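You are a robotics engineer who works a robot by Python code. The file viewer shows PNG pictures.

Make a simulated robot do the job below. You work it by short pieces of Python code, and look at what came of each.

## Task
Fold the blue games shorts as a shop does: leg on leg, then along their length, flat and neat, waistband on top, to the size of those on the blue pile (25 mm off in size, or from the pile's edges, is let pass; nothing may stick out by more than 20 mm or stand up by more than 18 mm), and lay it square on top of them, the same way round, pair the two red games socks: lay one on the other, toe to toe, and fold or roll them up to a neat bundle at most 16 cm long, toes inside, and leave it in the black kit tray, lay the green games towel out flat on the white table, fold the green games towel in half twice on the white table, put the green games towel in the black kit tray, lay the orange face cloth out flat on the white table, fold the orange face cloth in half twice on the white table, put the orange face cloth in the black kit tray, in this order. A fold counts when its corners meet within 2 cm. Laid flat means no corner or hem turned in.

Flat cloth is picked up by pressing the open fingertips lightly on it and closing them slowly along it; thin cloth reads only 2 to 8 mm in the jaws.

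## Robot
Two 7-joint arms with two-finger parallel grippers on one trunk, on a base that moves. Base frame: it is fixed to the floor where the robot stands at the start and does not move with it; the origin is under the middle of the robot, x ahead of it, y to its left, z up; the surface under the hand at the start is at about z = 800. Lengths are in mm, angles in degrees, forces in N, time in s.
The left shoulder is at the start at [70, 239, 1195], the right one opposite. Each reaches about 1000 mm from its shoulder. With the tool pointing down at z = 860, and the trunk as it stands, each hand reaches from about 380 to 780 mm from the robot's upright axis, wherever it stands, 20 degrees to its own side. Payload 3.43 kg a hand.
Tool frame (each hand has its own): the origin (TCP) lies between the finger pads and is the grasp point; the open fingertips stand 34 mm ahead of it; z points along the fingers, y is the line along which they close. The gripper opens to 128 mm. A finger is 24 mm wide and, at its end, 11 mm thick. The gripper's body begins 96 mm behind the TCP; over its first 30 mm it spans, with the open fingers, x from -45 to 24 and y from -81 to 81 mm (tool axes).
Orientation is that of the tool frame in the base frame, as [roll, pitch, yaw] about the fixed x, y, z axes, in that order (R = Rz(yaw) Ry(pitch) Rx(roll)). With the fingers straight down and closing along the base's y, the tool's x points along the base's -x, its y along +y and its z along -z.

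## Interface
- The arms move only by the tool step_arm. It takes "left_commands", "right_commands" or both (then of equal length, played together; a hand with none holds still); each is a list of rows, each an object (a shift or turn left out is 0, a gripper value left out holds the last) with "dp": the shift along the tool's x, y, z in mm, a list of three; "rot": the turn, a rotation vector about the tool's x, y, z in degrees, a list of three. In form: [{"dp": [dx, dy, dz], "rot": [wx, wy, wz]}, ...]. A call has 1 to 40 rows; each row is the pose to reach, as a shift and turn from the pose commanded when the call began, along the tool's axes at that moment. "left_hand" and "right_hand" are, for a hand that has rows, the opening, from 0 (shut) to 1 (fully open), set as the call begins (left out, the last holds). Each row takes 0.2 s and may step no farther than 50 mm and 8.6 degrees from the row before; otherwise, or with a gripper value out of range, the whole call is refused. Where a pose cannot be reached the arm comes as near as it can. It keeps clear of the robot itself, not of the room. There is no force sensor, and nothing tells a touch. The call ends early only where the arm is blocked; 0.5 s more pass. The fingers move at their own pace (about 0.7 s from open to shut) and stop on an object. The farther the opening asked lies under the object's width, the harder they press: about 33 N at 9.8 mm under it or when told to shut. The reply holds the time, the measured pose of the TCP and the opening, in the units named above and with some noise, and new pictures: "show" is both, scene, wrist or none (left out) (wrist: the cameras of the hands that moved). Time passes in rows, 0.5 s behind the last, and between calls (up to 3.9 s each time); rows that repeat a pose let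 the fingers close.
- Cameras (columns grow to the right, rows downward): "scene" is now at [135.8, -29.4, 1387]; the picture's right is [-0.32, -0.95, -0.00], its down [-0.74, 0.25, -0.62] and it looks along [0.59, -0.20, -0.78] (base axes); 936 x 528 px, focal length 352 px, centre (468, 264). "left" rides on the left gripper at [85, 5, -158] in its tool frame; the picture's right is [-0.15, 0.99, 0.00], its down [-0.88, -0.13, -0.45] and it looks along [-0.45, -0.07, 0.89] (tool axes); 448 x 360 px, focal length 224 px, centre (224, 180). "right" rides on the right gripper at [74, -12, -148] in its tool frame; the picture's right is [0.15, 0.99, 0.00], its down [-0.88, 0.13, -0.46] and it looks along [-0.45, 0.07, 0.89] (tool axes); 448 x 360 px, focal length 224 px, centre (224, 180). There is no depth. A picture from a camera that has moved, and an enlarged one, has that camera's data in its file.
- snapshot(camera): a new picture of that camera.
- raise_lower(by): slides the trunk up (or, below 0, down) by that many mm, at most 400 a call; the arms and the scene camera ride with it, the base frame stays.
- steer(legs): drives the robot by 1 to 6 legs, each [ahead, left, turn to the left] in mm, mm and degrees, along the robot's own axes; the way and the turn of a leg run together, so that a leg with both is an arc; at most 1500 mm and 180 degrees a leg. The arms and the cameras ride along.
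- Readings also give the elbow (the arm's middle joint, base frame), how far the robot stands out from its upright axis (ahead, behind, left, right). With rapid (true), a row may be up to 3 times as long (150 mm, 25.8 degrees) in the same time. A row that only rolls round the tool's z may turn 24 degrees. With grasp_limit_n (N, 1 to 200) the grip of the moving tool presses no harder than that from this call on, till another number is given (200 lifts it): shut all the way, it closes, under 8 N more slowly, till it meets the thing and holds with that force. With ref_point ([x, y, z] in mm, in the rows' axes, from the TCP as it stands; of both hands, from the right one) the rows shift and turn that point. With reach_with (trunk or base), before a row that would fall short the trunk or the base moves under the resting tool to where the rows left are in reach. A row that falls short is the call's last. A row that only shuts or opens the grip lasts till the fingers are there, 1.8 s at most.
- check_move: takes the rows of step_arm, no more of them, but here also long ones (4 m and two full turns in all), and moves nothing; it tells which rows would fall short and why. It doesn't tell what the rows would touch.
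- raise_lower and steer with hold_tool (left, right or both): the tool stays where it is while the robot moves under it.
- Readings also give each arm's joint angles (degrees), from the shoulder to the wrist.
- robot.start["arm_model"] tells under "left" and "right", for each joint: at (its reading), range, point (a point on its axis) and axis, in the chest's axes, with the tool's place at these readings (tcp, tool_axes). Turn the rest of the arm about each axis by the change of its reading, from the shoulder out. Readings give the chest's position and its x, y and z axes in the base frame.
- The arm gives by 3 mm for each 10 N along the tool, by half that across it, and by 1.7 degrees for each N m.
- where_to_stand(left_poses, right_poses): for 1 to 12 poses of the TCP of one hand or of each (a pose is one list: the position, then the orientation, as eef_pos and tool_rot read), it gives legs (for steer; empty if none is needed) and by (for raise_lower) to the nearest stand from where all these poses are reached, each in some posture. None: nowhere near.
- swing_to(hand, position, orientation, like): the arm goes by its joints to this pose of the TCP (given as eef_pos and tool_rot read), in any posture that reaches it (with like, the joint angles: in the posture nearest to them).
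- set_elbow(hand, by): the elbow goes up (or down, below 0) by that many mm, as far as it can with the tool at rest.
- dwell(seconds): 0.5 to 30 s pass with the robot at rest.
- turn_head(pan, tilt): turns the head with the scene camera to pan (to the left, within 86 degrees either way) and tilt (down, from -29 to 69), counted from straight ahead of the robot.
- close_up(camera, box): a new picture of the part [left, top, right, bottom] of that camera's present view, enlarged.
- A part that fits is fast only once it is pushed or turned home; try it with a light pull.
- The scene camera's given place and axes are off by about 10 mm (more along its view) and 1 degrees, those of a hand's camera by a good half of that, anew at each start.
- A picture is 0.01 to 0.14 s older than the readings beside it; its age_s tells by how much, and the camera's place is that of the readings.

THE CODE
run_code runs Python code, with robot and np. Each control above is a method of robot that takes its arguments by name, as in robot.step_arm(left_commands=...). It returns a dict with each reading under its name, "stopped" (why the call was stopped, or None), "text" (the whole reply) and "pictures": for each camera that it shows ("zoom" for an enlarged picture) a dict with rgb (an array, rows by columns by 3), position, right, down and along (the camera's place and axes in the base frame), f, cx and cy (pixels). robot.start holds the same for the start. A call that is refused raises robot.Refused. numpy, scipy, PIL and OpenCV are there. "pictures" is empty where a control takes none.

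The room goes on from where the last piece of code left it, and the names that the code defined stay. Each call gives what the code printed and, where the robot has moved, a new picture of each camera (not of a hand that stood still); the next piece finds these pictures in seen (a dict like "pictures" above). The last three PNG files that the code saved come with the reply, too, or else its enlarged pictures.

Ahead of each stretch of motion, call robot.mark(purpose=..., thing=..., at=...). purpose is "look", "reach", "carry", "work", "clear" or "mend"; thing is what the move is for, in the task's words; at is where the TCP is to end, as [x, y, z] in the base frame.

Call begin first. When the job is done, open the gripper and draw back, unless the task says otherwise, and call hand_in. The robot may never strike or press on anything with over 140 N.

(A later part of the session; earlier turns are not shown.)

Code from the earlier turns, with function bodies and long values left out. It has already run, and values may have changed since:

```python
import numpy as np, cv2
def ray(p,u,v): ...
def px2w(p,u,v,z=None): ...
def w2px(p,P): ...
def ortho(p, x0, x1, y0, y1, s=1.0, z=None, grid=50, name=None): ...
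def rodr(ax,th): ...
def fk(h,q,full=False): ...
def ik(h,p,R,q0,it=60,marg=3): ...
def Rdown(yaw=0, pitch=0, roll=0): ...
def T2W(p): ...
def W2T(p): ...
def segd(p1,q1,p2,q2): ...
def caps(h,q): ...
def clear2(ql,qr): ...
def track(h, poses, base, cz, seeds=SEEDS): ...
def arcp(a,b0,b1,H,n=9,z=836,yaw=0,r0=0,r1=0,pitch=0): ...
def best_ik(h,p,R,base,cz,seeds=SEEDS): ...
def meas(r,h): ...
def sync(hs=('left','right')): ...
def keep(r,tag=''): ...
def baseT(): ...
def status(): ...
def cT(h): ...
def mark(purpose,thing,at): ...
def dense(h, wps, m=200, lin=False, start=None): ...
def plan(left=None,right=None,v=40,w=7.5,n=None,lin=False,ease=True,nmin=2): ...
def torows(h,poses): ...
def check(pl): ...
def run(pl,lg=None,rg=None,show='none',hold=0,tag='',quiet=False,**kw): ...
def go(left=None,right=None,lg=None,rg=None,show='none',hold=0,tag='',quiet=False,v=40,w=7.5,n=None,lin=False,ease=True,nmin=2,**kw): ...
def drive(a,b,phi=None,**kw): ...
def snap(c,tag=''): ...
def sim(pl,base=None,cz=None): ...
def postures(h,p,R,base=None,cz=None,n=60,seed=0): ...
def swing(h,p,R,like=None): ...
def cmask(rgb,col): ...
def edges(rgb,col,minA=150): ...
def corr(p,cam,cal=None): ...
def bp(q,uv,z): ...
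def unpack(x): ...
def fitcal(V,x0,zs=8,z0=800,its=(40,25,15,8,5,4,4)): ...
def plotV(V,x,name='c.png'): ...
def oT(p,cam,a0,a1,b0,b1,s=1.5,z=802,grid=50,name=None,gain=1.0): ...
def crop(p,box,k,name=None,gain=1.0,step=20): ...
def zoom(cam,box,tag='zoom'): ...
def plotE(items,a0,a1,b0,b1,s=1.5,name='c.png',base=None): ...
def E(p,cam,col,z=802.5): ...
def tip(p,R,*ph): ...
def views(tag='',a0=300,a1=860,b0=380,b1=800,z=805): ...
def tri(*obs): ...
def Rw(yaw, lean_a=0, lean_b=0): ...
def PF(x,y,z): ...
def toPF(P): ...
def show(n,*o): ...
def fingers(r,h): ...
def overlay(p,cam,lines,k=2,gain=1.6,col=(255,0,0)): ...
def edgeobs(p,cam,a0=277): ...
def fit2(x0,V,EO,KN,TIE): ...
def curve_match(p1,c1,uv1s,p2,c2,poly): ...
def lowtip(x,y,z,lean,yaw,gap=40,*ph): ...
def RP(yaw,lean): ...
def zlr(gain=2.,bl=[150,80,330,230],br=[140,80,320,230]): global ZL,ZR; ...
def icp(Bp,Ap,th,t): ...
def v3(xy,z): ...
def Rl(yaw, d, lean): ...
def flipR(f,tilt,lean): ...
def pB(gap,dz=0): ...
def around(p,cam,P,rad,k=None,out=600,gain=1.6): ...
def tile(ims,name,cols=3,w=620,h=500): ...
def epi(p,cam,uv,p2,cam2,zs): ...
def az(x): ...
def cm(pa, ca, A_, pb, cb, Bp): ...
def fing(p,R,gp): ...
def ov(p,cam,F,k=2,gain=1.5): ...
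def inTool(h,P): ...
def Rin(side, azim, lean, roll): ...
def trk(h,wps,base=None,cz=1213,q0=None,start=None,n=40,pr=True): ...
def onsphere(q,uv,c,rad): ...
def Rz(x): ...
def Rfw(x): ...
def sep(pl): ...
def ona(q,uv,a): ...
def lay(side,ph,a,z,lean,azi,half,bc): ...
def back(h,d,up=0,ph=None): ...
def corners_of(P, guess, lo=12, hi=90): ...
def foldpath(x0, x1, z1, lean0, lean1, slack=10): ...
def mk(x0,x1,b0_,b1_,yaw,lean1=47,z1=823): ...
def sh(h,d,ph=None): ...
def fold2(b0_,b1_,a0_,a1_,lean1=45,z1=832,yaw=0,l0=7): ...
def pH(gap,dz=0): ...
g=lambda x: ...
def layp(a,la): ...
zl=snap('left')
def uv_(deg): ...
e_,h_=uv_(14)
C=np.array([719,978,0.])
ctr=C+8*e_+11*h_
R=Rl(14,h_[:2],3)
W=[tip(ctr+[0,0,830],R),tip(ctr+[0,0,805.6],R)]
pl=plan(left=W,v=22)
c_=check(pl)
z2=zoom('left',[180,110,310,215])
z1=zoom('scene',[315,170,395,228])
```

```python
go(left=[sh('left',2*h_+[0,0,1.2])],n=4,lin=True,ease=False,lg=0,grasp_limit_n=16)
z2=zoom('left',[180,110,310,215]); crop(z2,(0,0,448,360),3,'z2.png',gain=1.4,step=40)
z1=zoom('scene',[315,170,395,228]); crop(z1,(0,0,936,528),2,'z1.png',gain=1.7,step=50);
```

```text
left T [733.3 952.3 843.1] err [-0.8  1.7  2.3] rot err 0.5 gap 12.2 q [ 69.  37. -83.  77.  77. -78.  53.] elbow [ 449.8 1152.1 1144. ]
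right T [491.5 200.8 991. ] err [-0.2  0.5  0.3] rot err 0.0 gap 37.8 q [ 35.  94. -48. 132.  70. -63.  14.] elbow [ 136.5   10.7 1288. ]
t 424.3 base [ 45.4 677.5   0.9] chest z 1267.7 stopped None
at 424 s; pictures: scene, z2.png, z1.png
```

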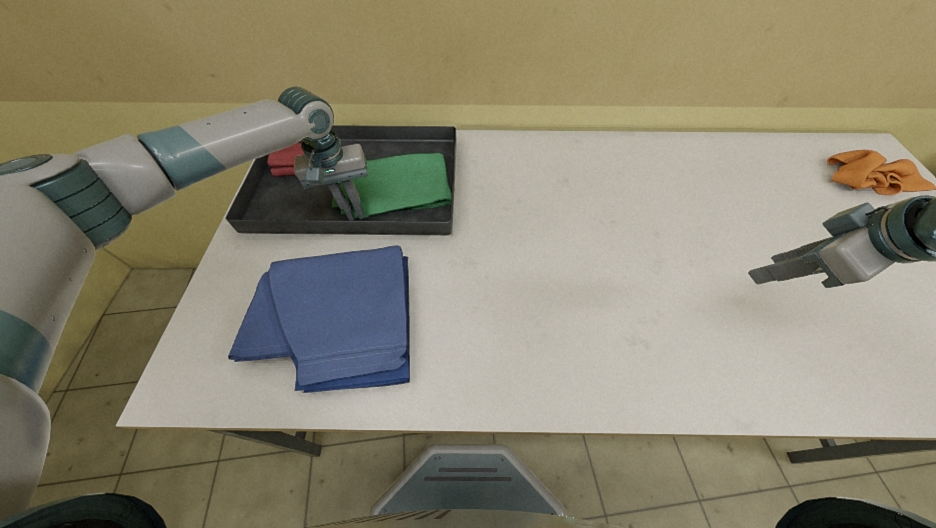

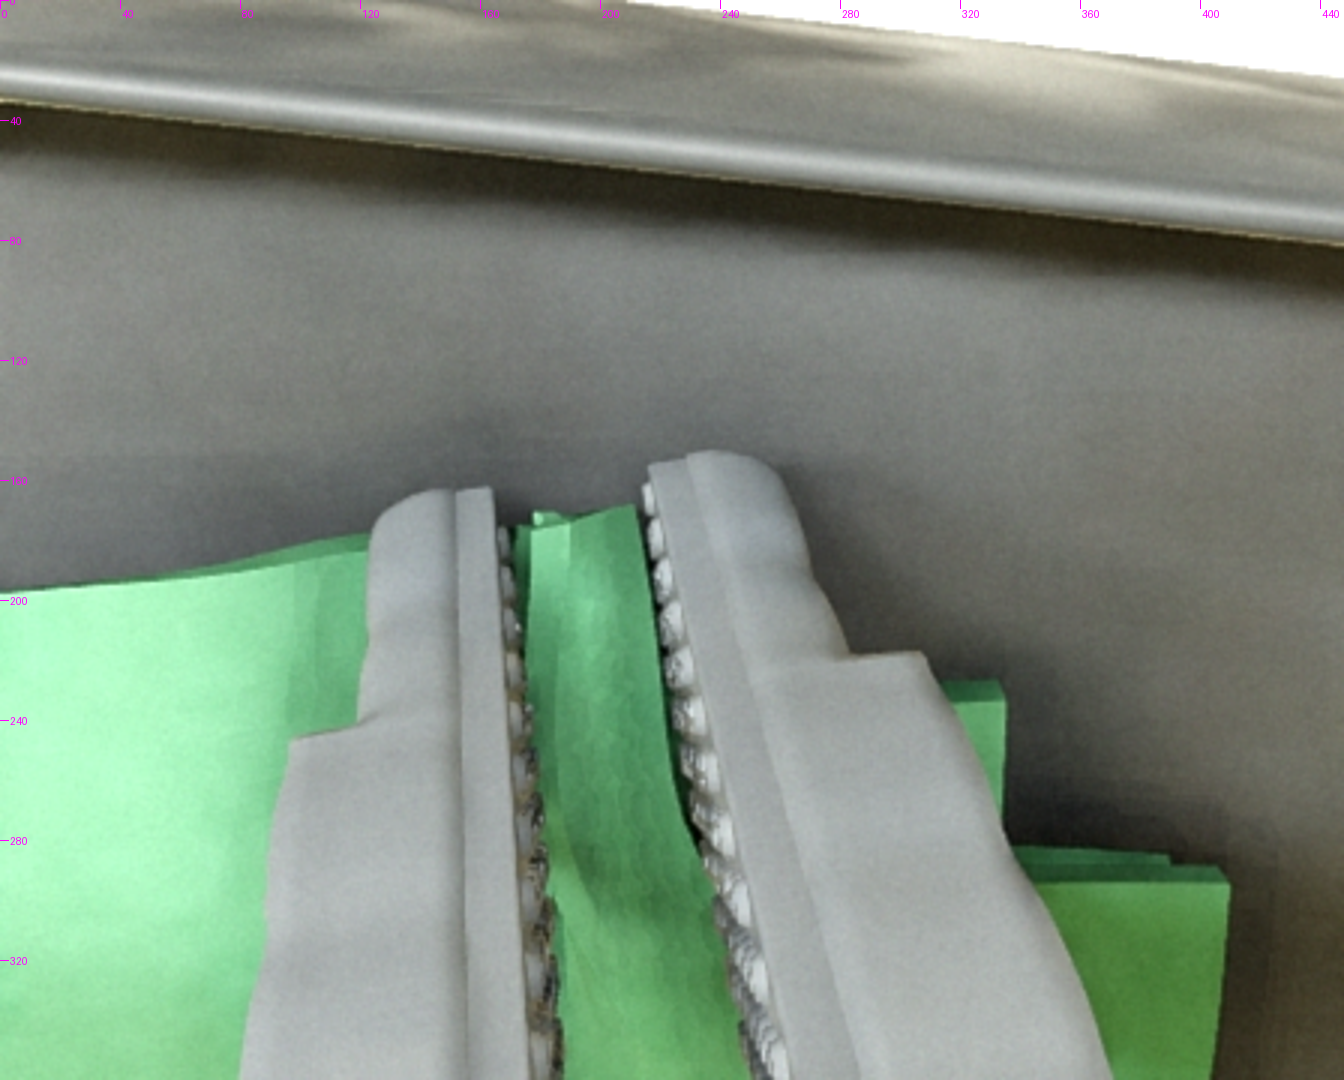

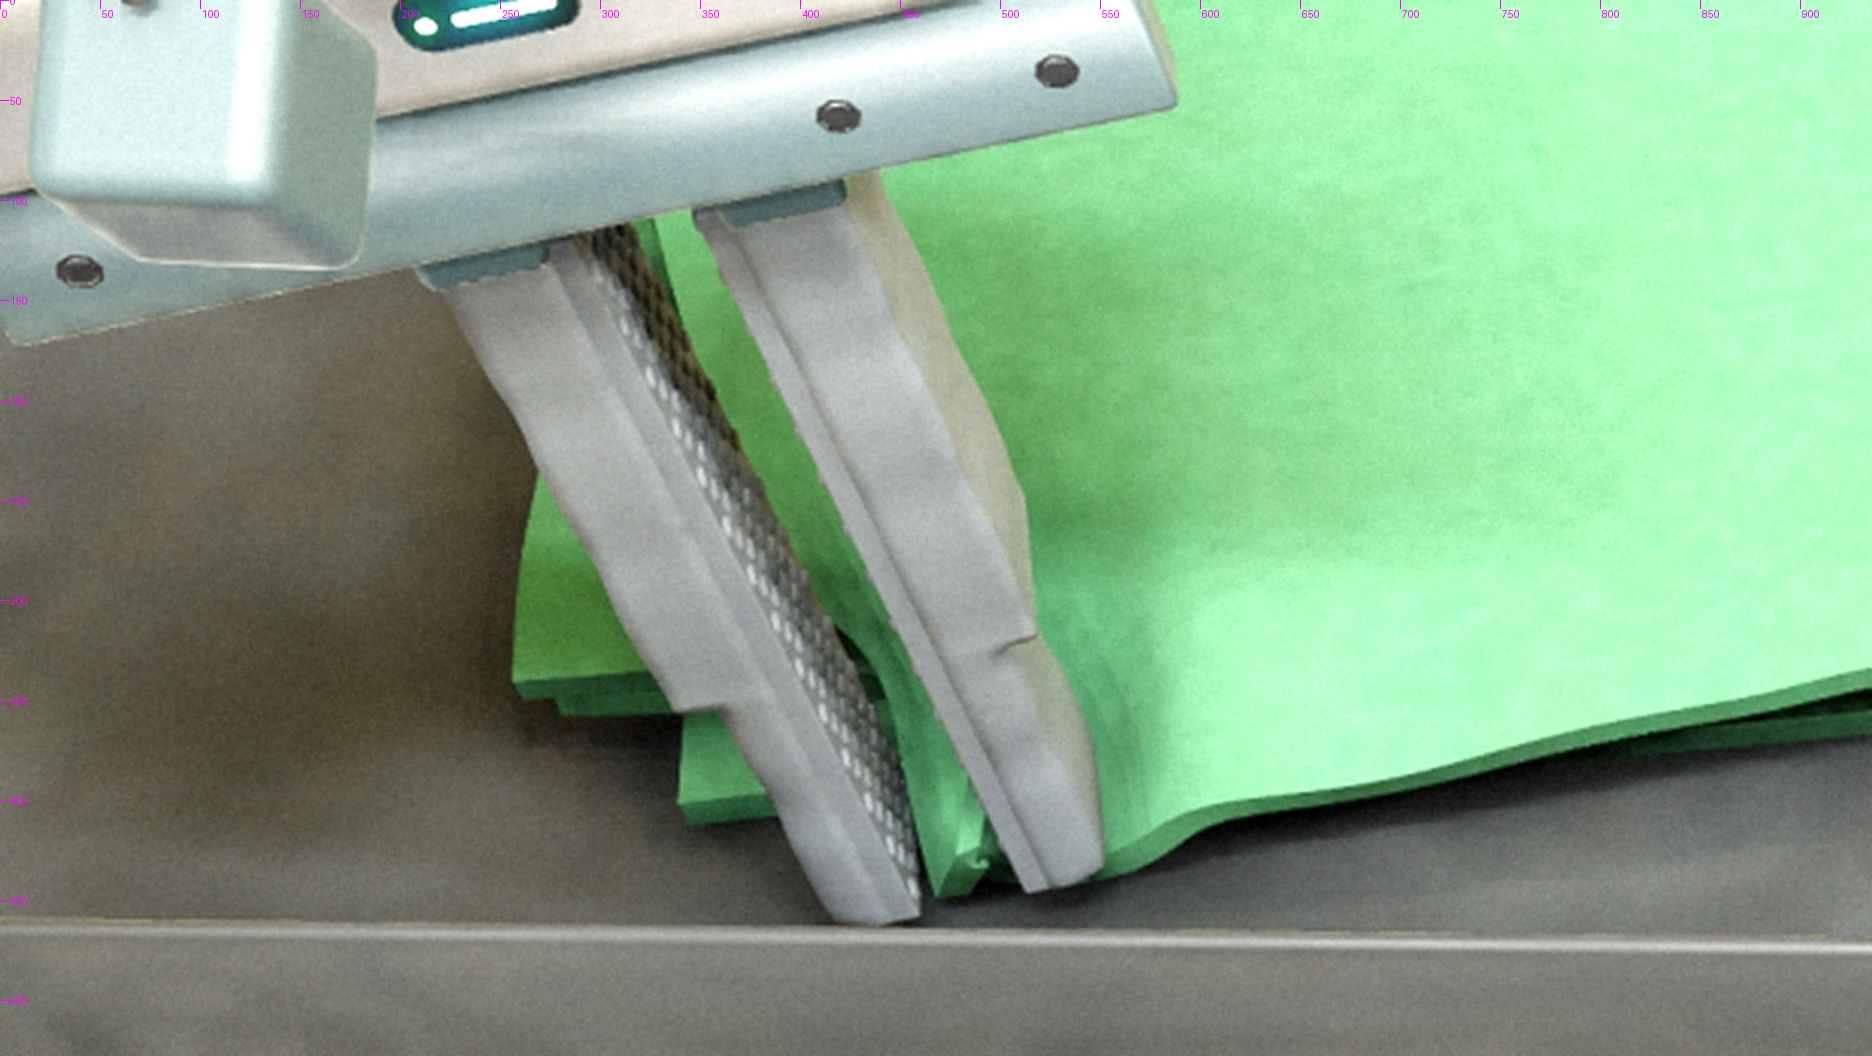

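```python
p,R=cT('left'); t0=p+34*R[:,2]
go(left=[tip(t0+[1,1,12],R),tip(t0+[8,8,32],Rl(12,h_[:2],8))],n=7,lg=0)
z2=zoom('left',[180,110,310,215]); crop(z2,(0,0,448,360),3,'z2.png',gain=1.4,step=40)
z1=zoom('scene',[315,170,395,228]); crop(z1,(0,0,936,528),2,'z1.png',gain=1.7,step=50);
```

```text
left T [740.3 962.1 872.8] err [-1.1  0.7  0.3] rot err 0.1 gap 12.2 q [ 70.  39. -80.  77.  81. -77.  48.] elbow [ 441.5 1168.1 1153. ]
right T [491.6 200.9 991. ] err [-0.   0.5  0.3] rot err 0.0 gap 37.8 q [ 35.  95. -48. 132.  70. -62.  14.] elbow [ 135.6   10.3 1289. ]
t 426.4 base [ 45.4 677.5   0.9] chest z 1267.7 stopped None
at 426 s; pictures: scene, left, z2.png, z1.png
```

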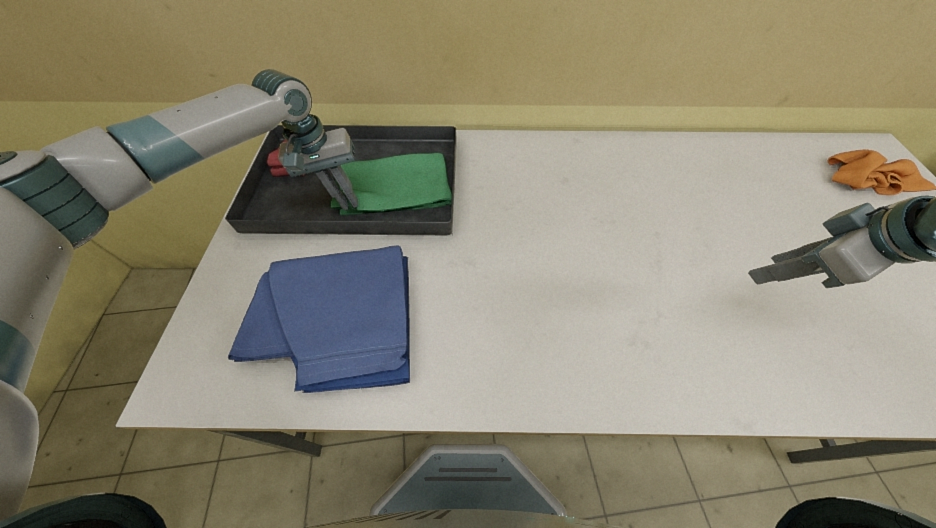

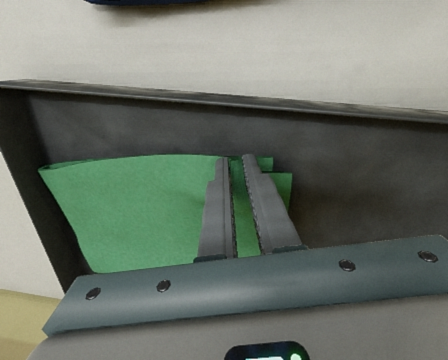

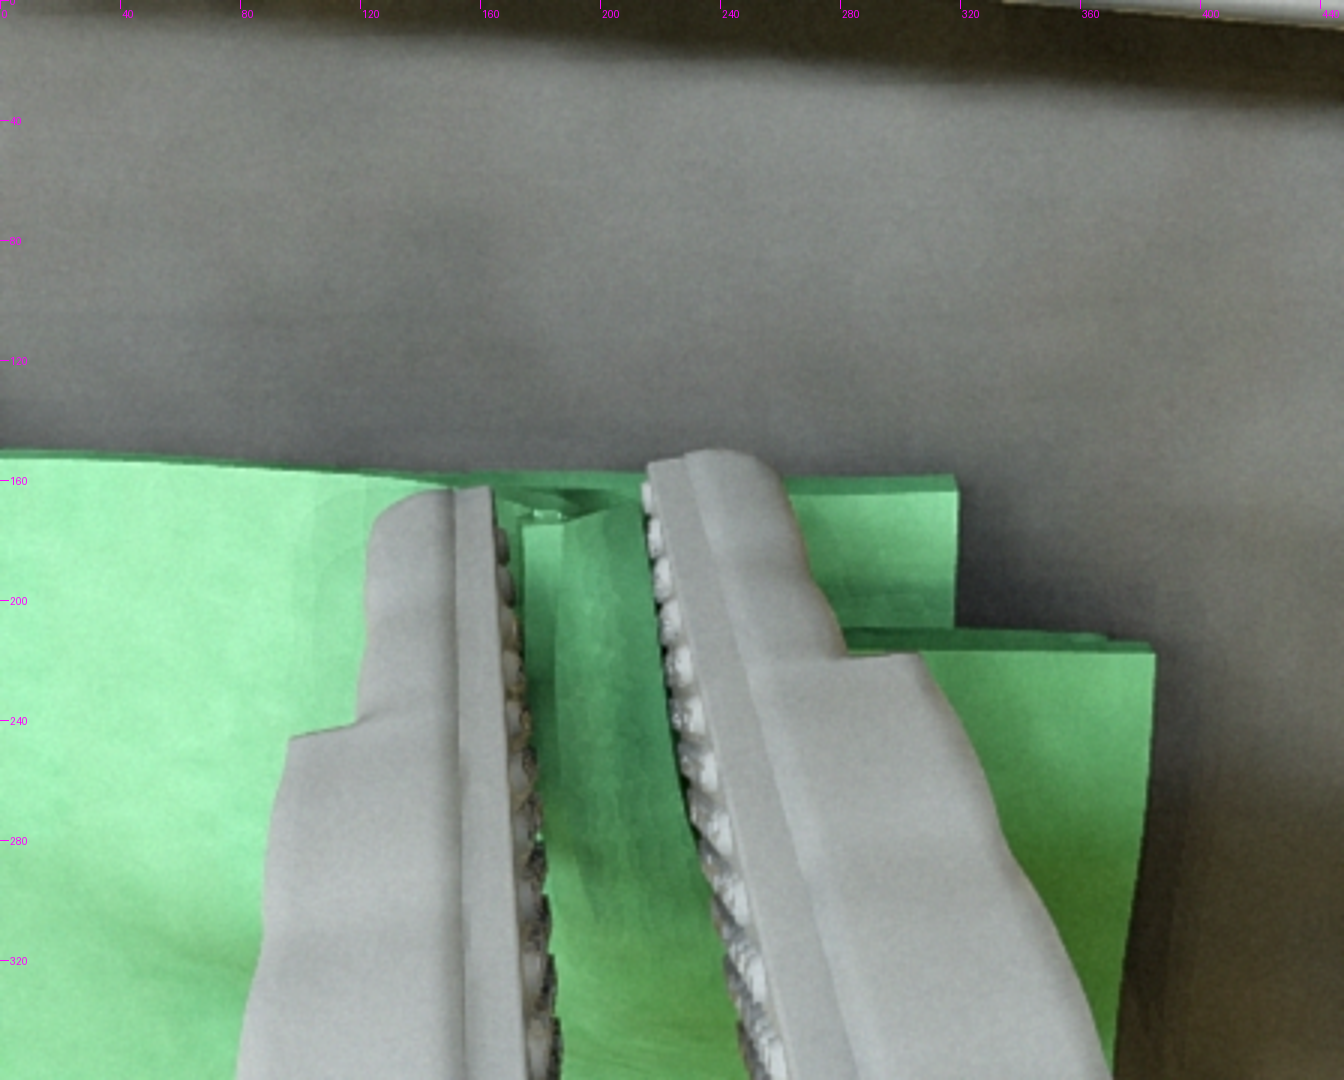

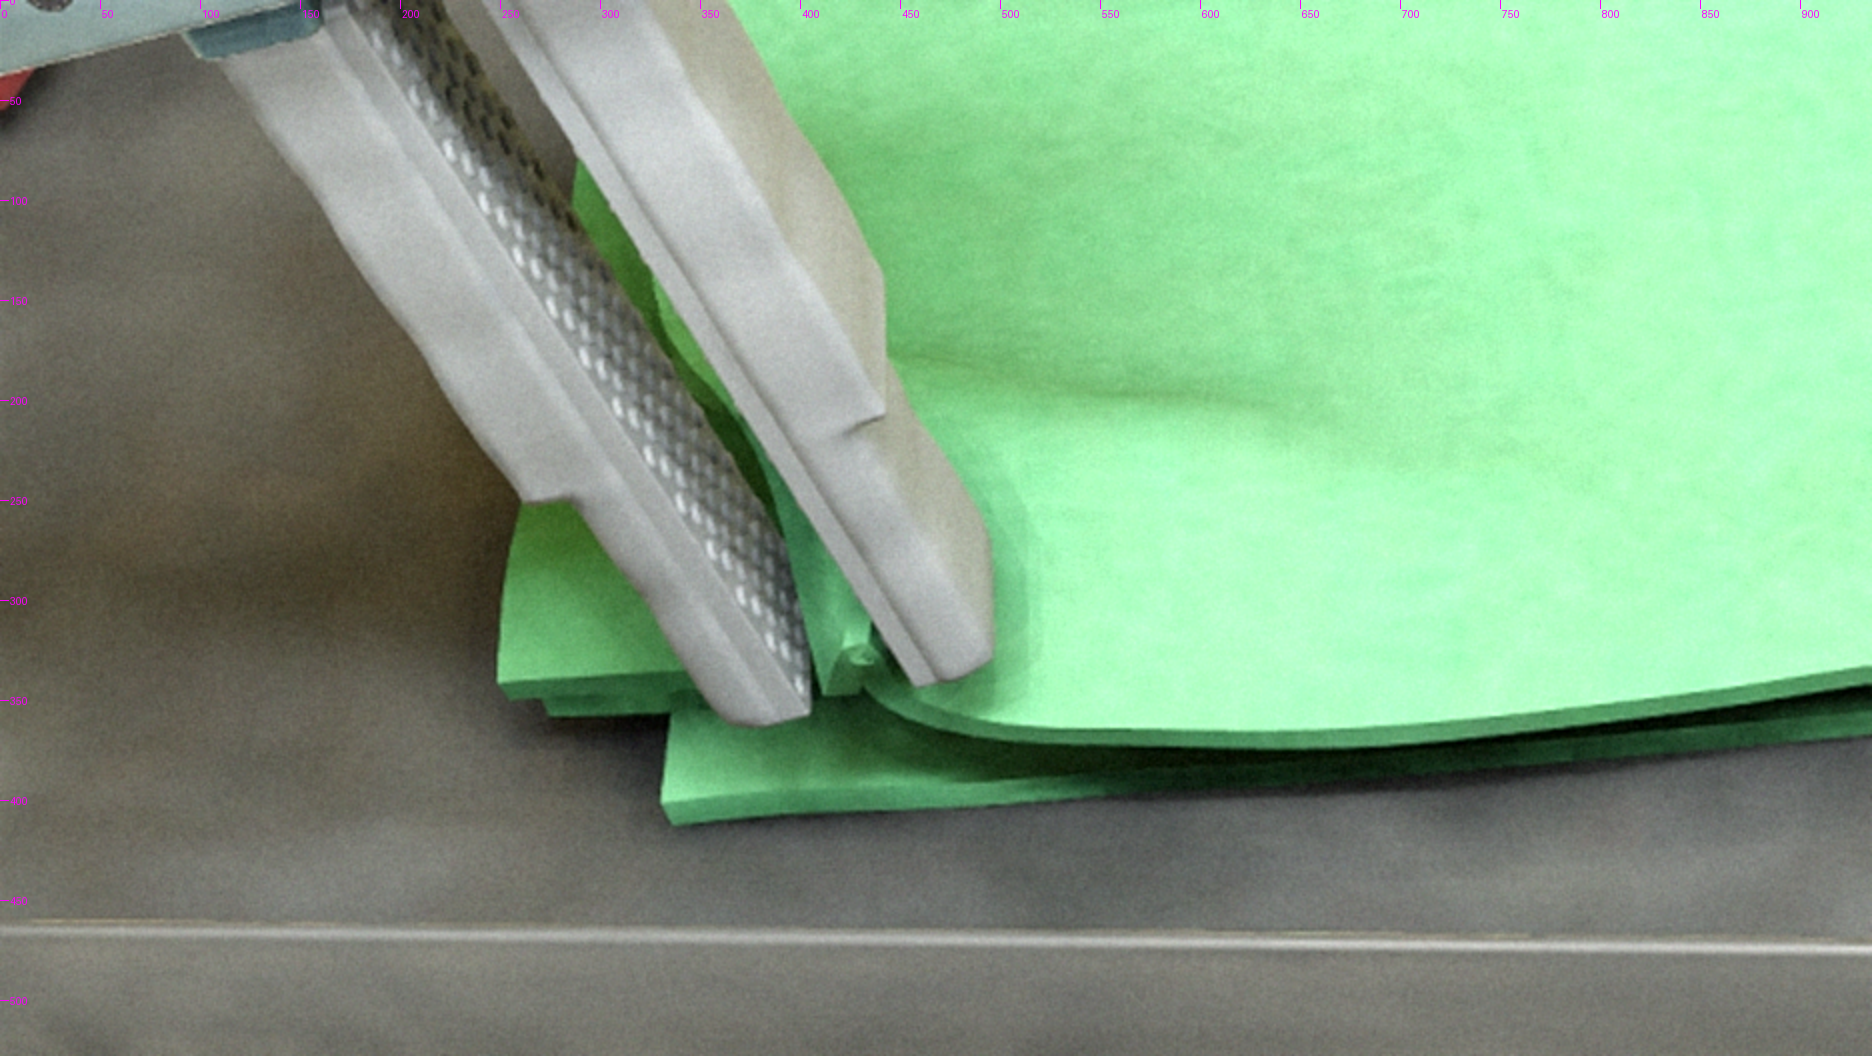

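```python
e7,h7=uv_(7)
go(left=[tip((752,972,846),Rl(9,h7[:2],8)),tip((763,987,836),Rl(6,h7[:2],8))],n=8,lg=0)
z2=snap('left'); crop(z2,(0,60,448,300),4,'z2.png',gain=1.4,step=40)
z1=zoom('scene',[315,140,465,228]); crop(z1,(0,0,936,528),2,'z1.png',gain=1.7,step=50);
```

```text
left T [761.2 992.  869.5] err [-1.2  0.3 -0.2] rot err 0.3 gap 4.3 q [ 70.  38. -79.  69.  83. -78.  34.] elbow [ 446.6 1161.6 1154. ]
right T [491.6 200.9 991. ] err [-0.1  0.6  0.3] rot err 0.0 gap 37.8 q [ 35.  95. -48. 132.  70. -62.  14.] elbow [ 135.6   10.3 1289. ]
t 428.6 base [ 45.4 677.5   0.9] chest z 1267.7 stopped None
at 429 s; pictures: scene, left, z2.png, z1.png
```

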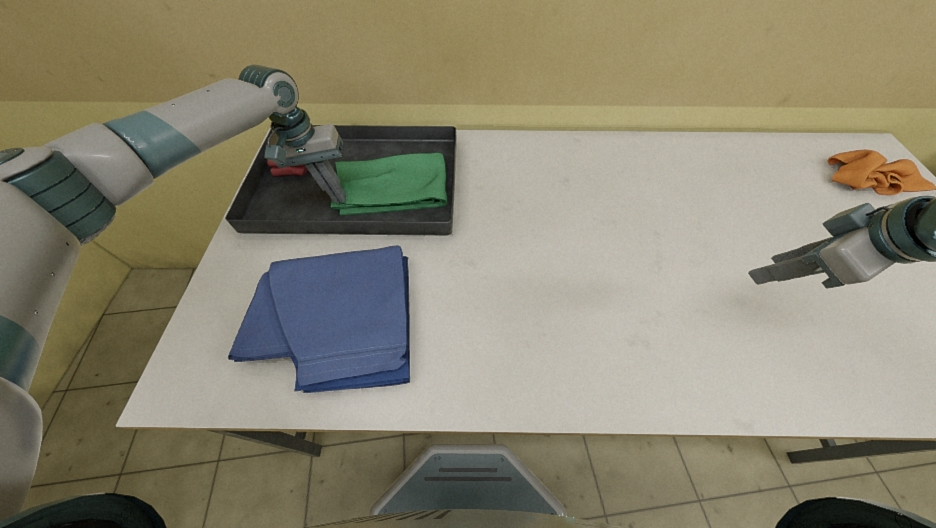

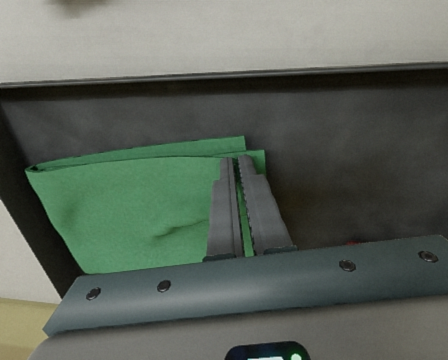

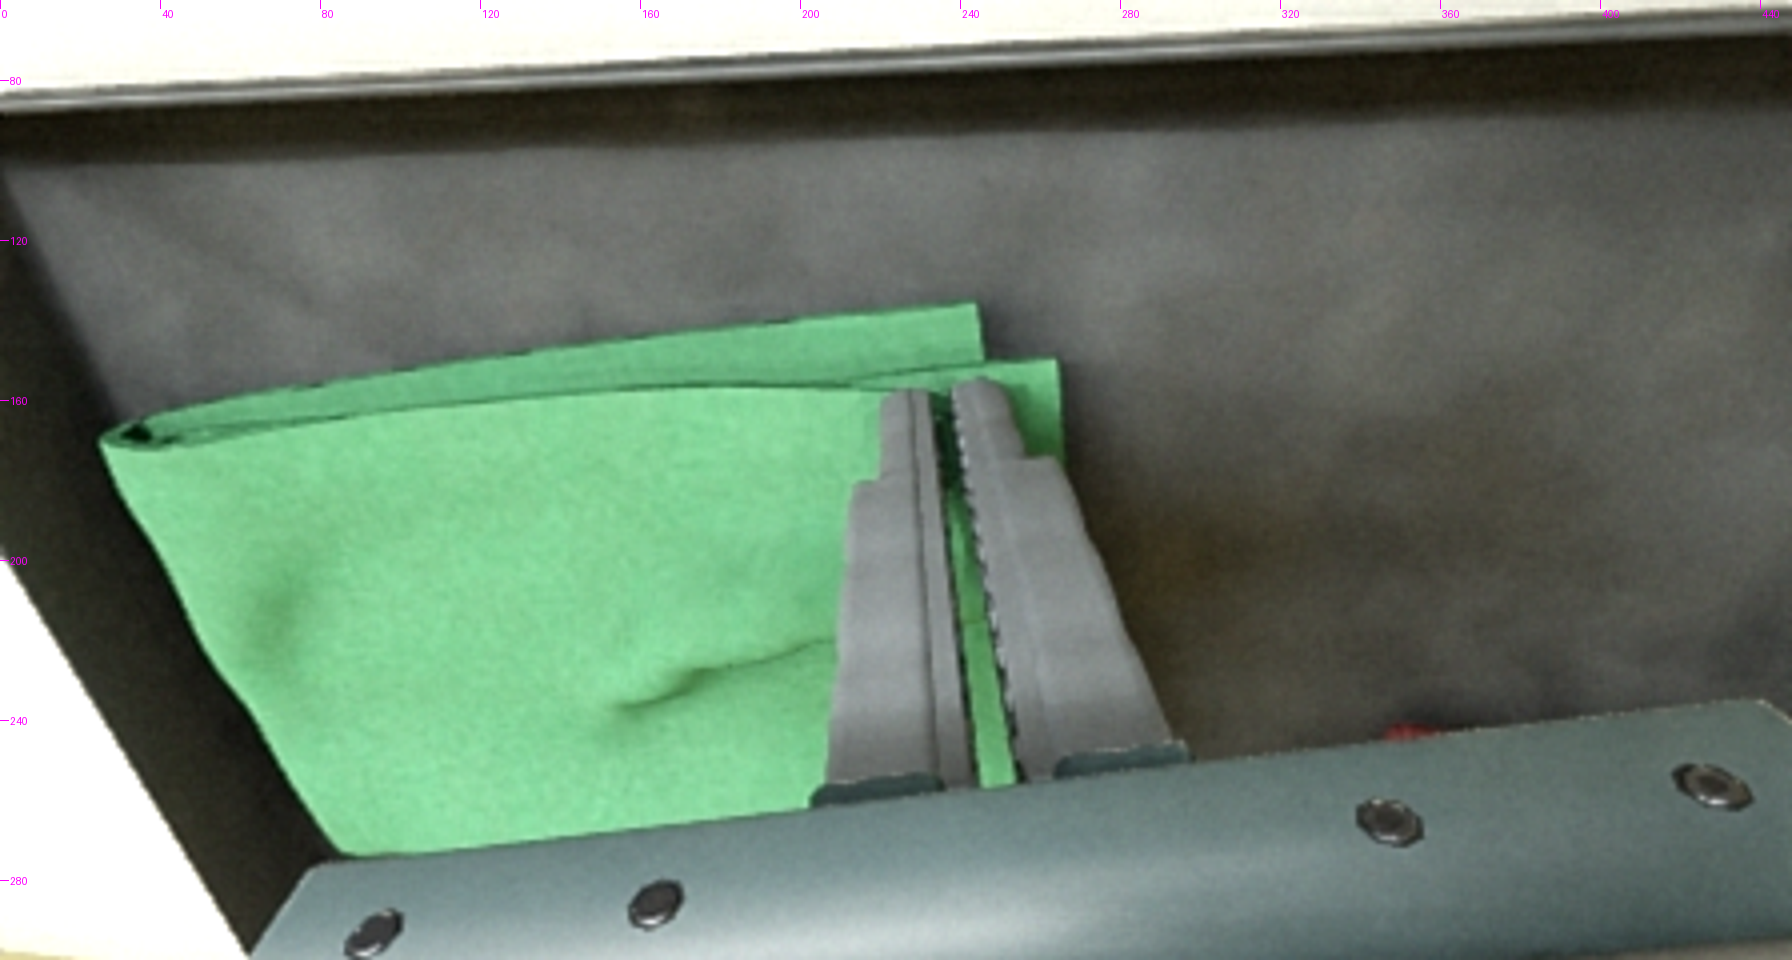

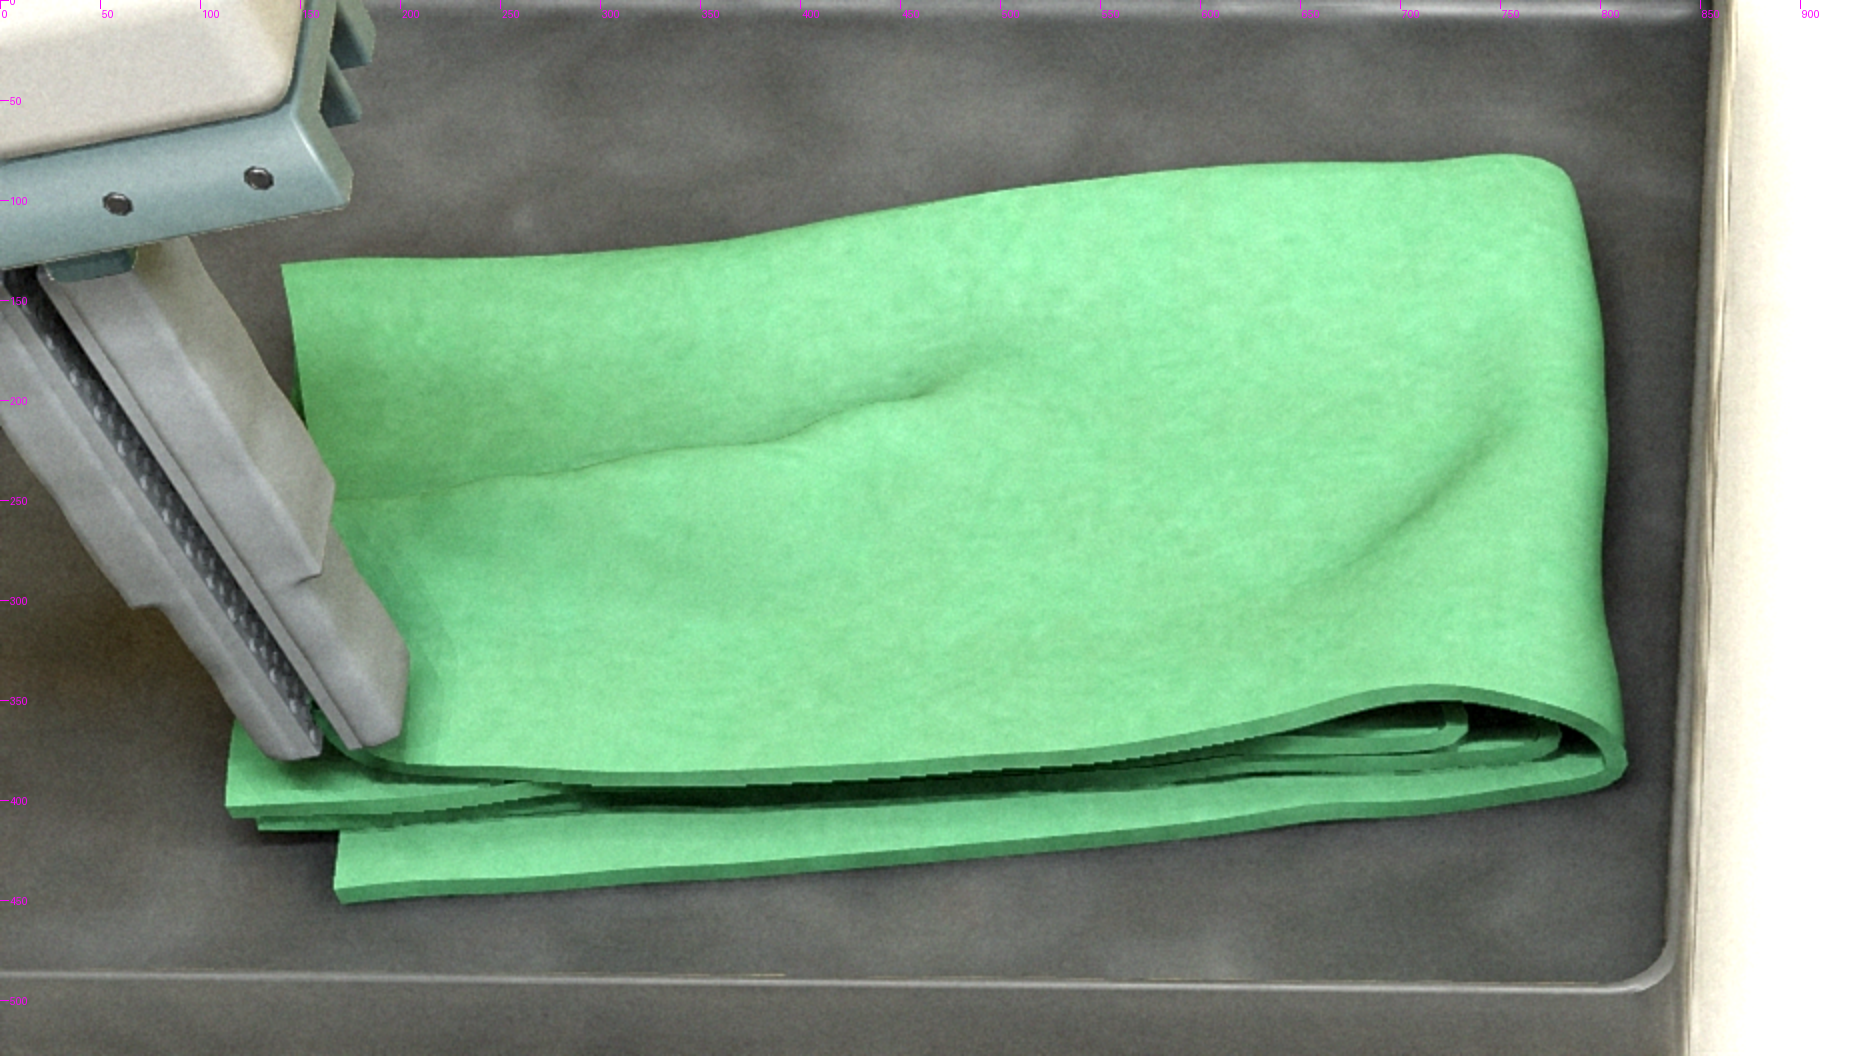

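```python
z1=zoom('scene',[405,190,455,215]); crop(z1,(0,0,936,528),2,'z1.png',gain=2.2,step=50)
z3=zoom('scene',[322,190,372,218]); crop(z3,(0,0,936,528),2,'z3.png',gain=2.0,step=50)
z2=zoom('left',[205,125,280,185]); crop(z2,(0,0,448,360),3,'z2.png',gain=1.6,step=40);
```

```text
at 429 s; pictures: z1.png, z3.png, z2.png
```

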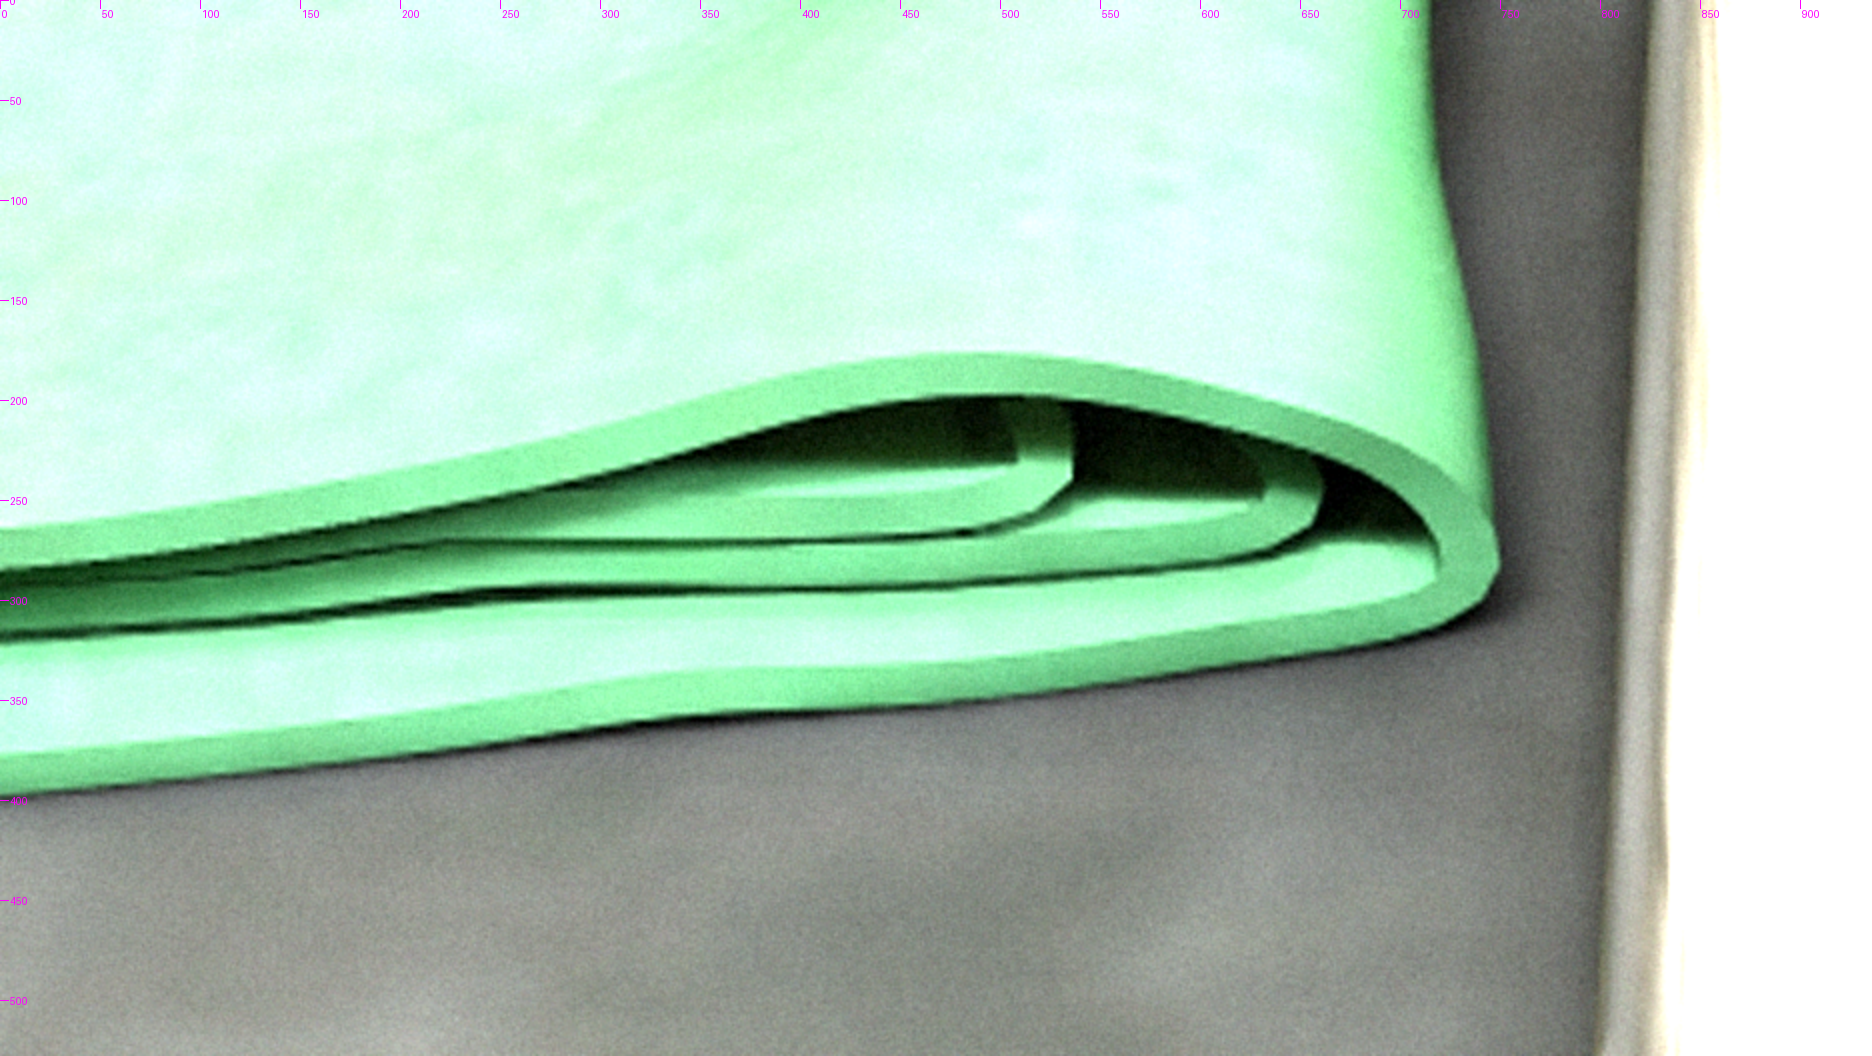

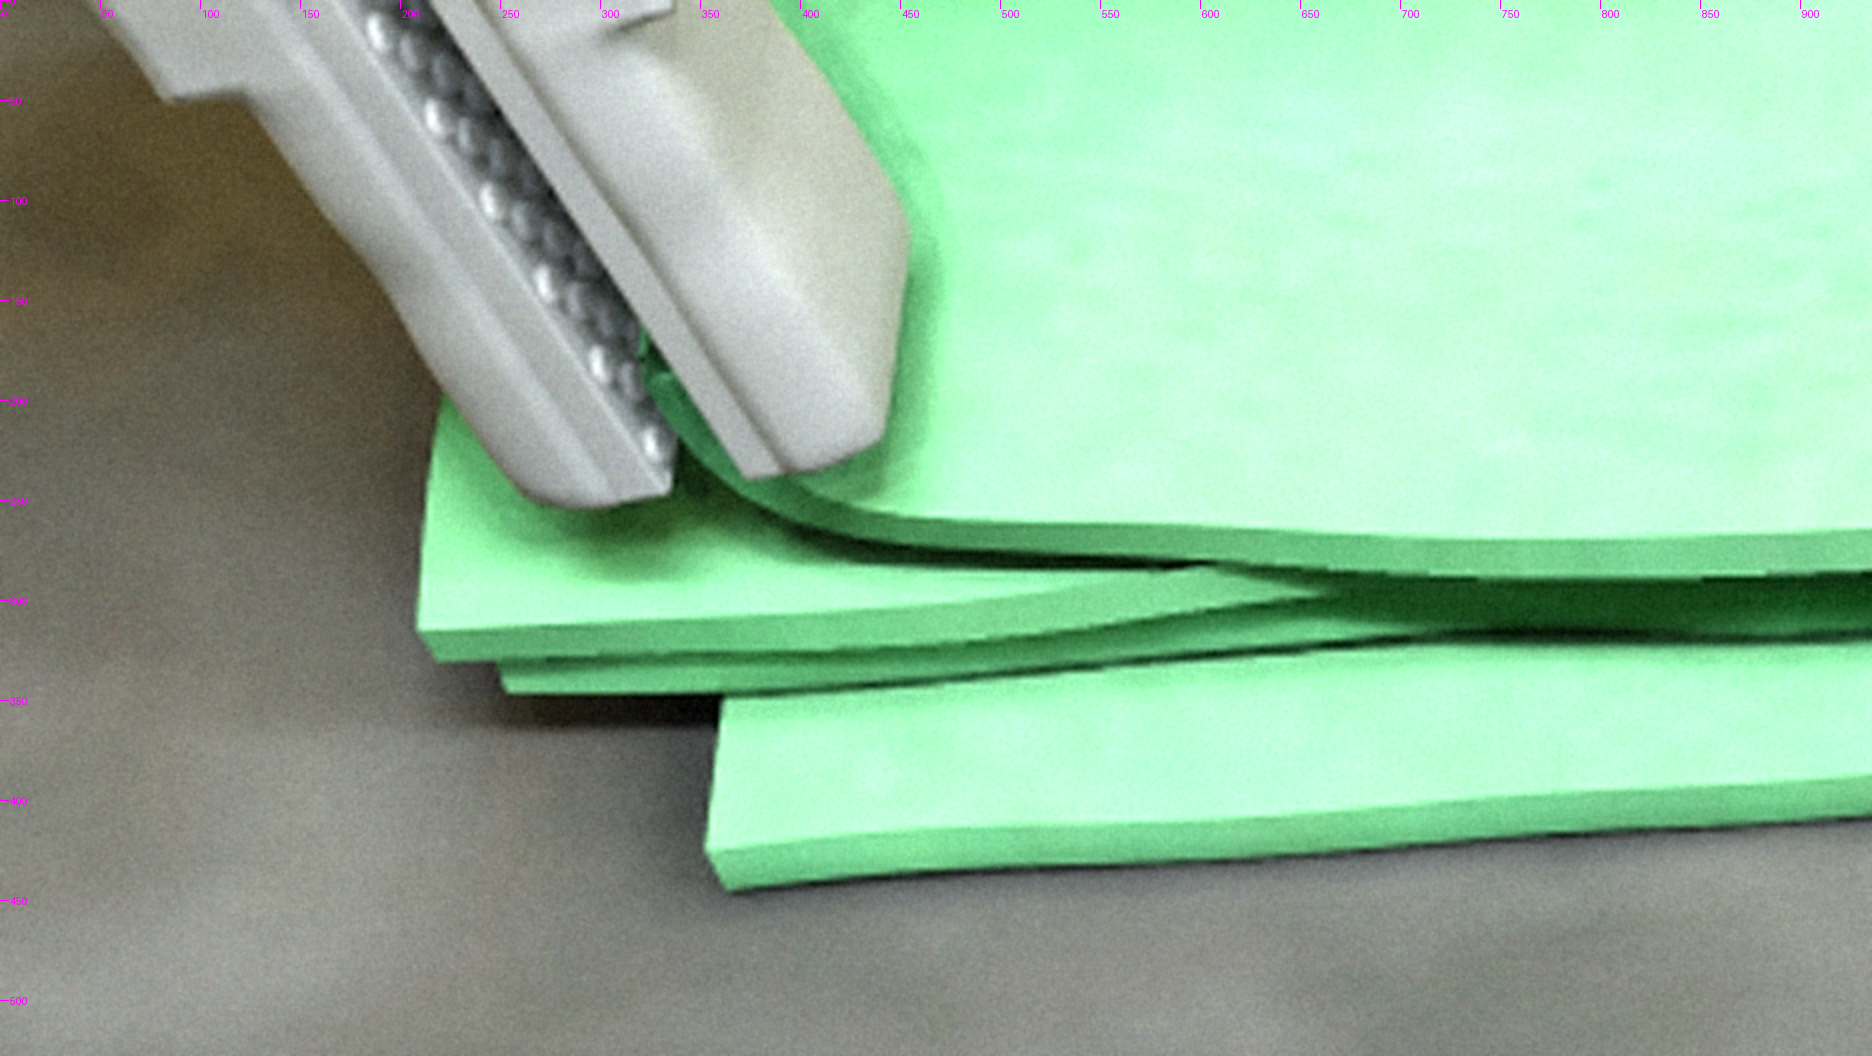

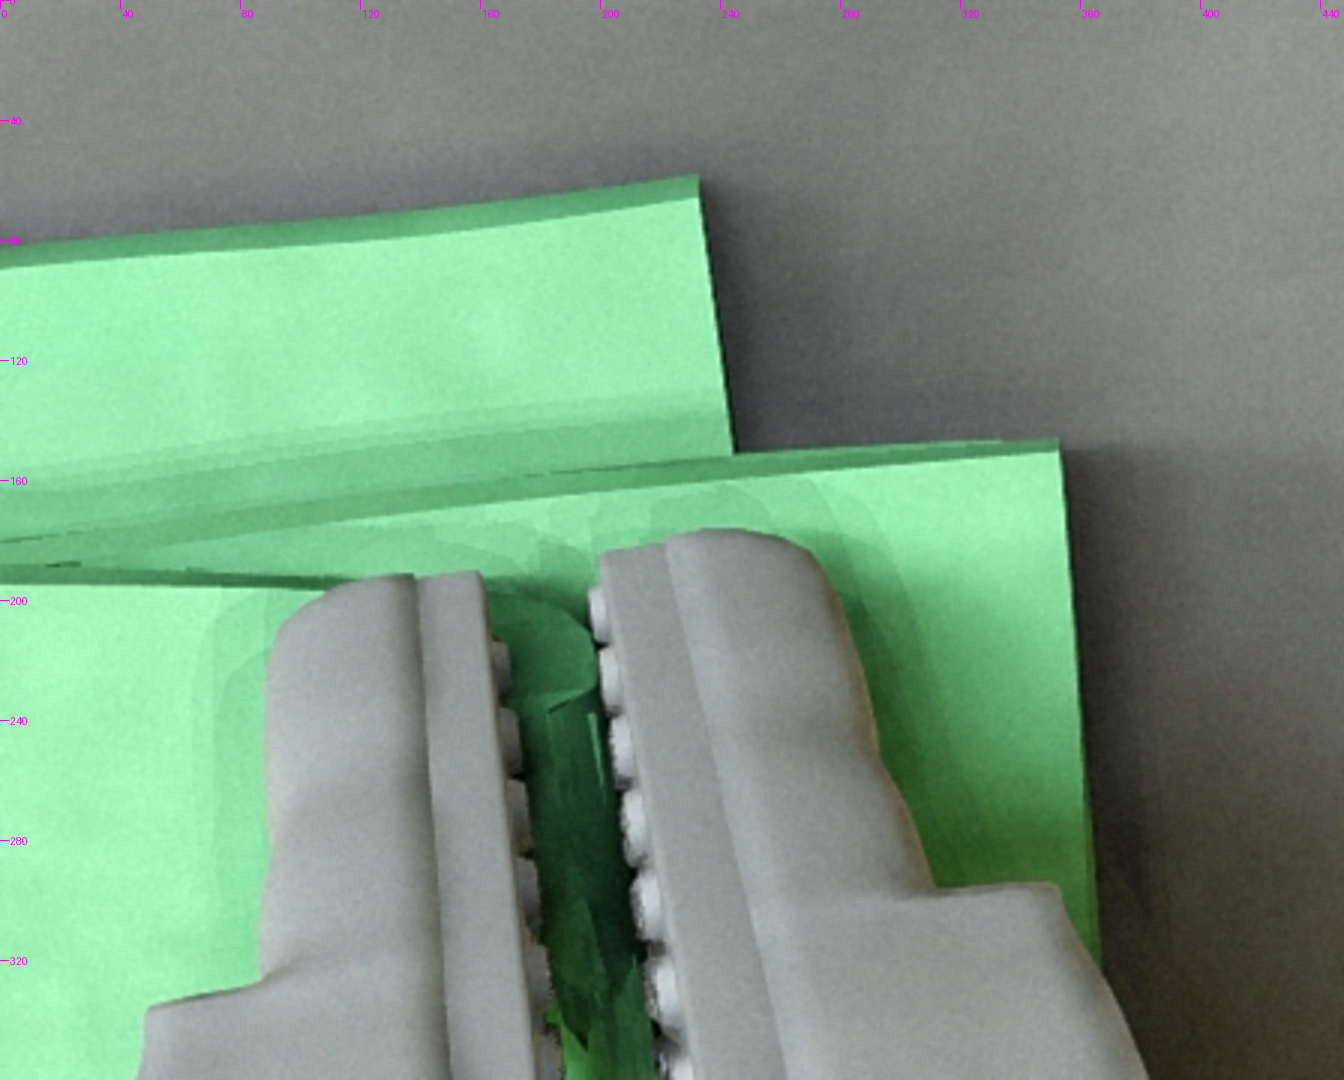

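```python
for nm,u1,u2 in [('third up',(208,315),(354,151)),('third low',(219,330),(353,146)),('bottom up',(353,425),(233,66)),('bottom low',(363,445),(232,59))]:
    X,e=tri((z3,'scene',u1),(z2,'left',u2)); print(nm,X.round(1),round(e,1))
for z in (811,813,815): print('second low',bp(corr(z3,'scene'),np.array([[254,346]],float),z).round(1))
print('top hem',tri((z3,'scene',(440,257)),(z2,'left',(85,196))))
print('hinge',bp(corr(z1,'scene'),np.array([[748,275],[660,250],[535,230]],float),815).round(0))
```

```text
third up [ 749.4 1012.   822.4] 0.2
third low [ 750.2 1011.9  818.3] 0.3
bottom up [739.8 992.4 809.6] 0.3
bottom low [739.8 992.1 805.3] 0.2
second low [[ 754.  1009.7  811. ]]
second low [[ 752.2 1008.6  813. ]]
second low [[ 750.4 1007.6  815. ]]
top hem (array([750.1, 972.7, 836.7]), np.float64(1.4498490281012952))
hinge [[775. 739. 815.]
 [780. 752. 815.]
 [783. 772. 815.]]
at 429 s; pictures: none, as the robot has not moved
```

```python
R=Rl(6,h7[:2],8)
go(left=[tip((762,986,829),R)],n=3,quiet=True)
go(left=[tip((762,989,830),R),tip((762,996,846),R),tip((764,1000,868),Rl(6,h7[:2],12))],n=8,lg=24)
z3=zoom('scene',[318,183,378,220]); crop(z3,(0,0,936,528),2,'z3.png',gain=2.0,step=50)
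z2=zoom('left',[195,115,285,187]); crop(z2,(0,0,448,360),3,'z2.png',gain=1.6,step=40);
```

```text
left T [ 762.4 1007.3  900.7] err [-0.7  0.3 -0.6] rot err 0.2 gap 24.3 q [ 72.  41. -78.  69.  87. -79.  31.] elbow [ 439.7 1177.1 1168. ]
right T [491.6 201.1 991. ] err [-0.   0.8  0.3] rot err 0.0 gap 37.8 q [ 35.  95. -48. 132.  69. -62.  14.] elbow [ 136.5   10.7 1289. ]
t 431.6 base [ 45.4 677.5   0.9] chest z 1268.3 stopped None
at 432 s; pictures: scene, left, z3.png, z2.png
```

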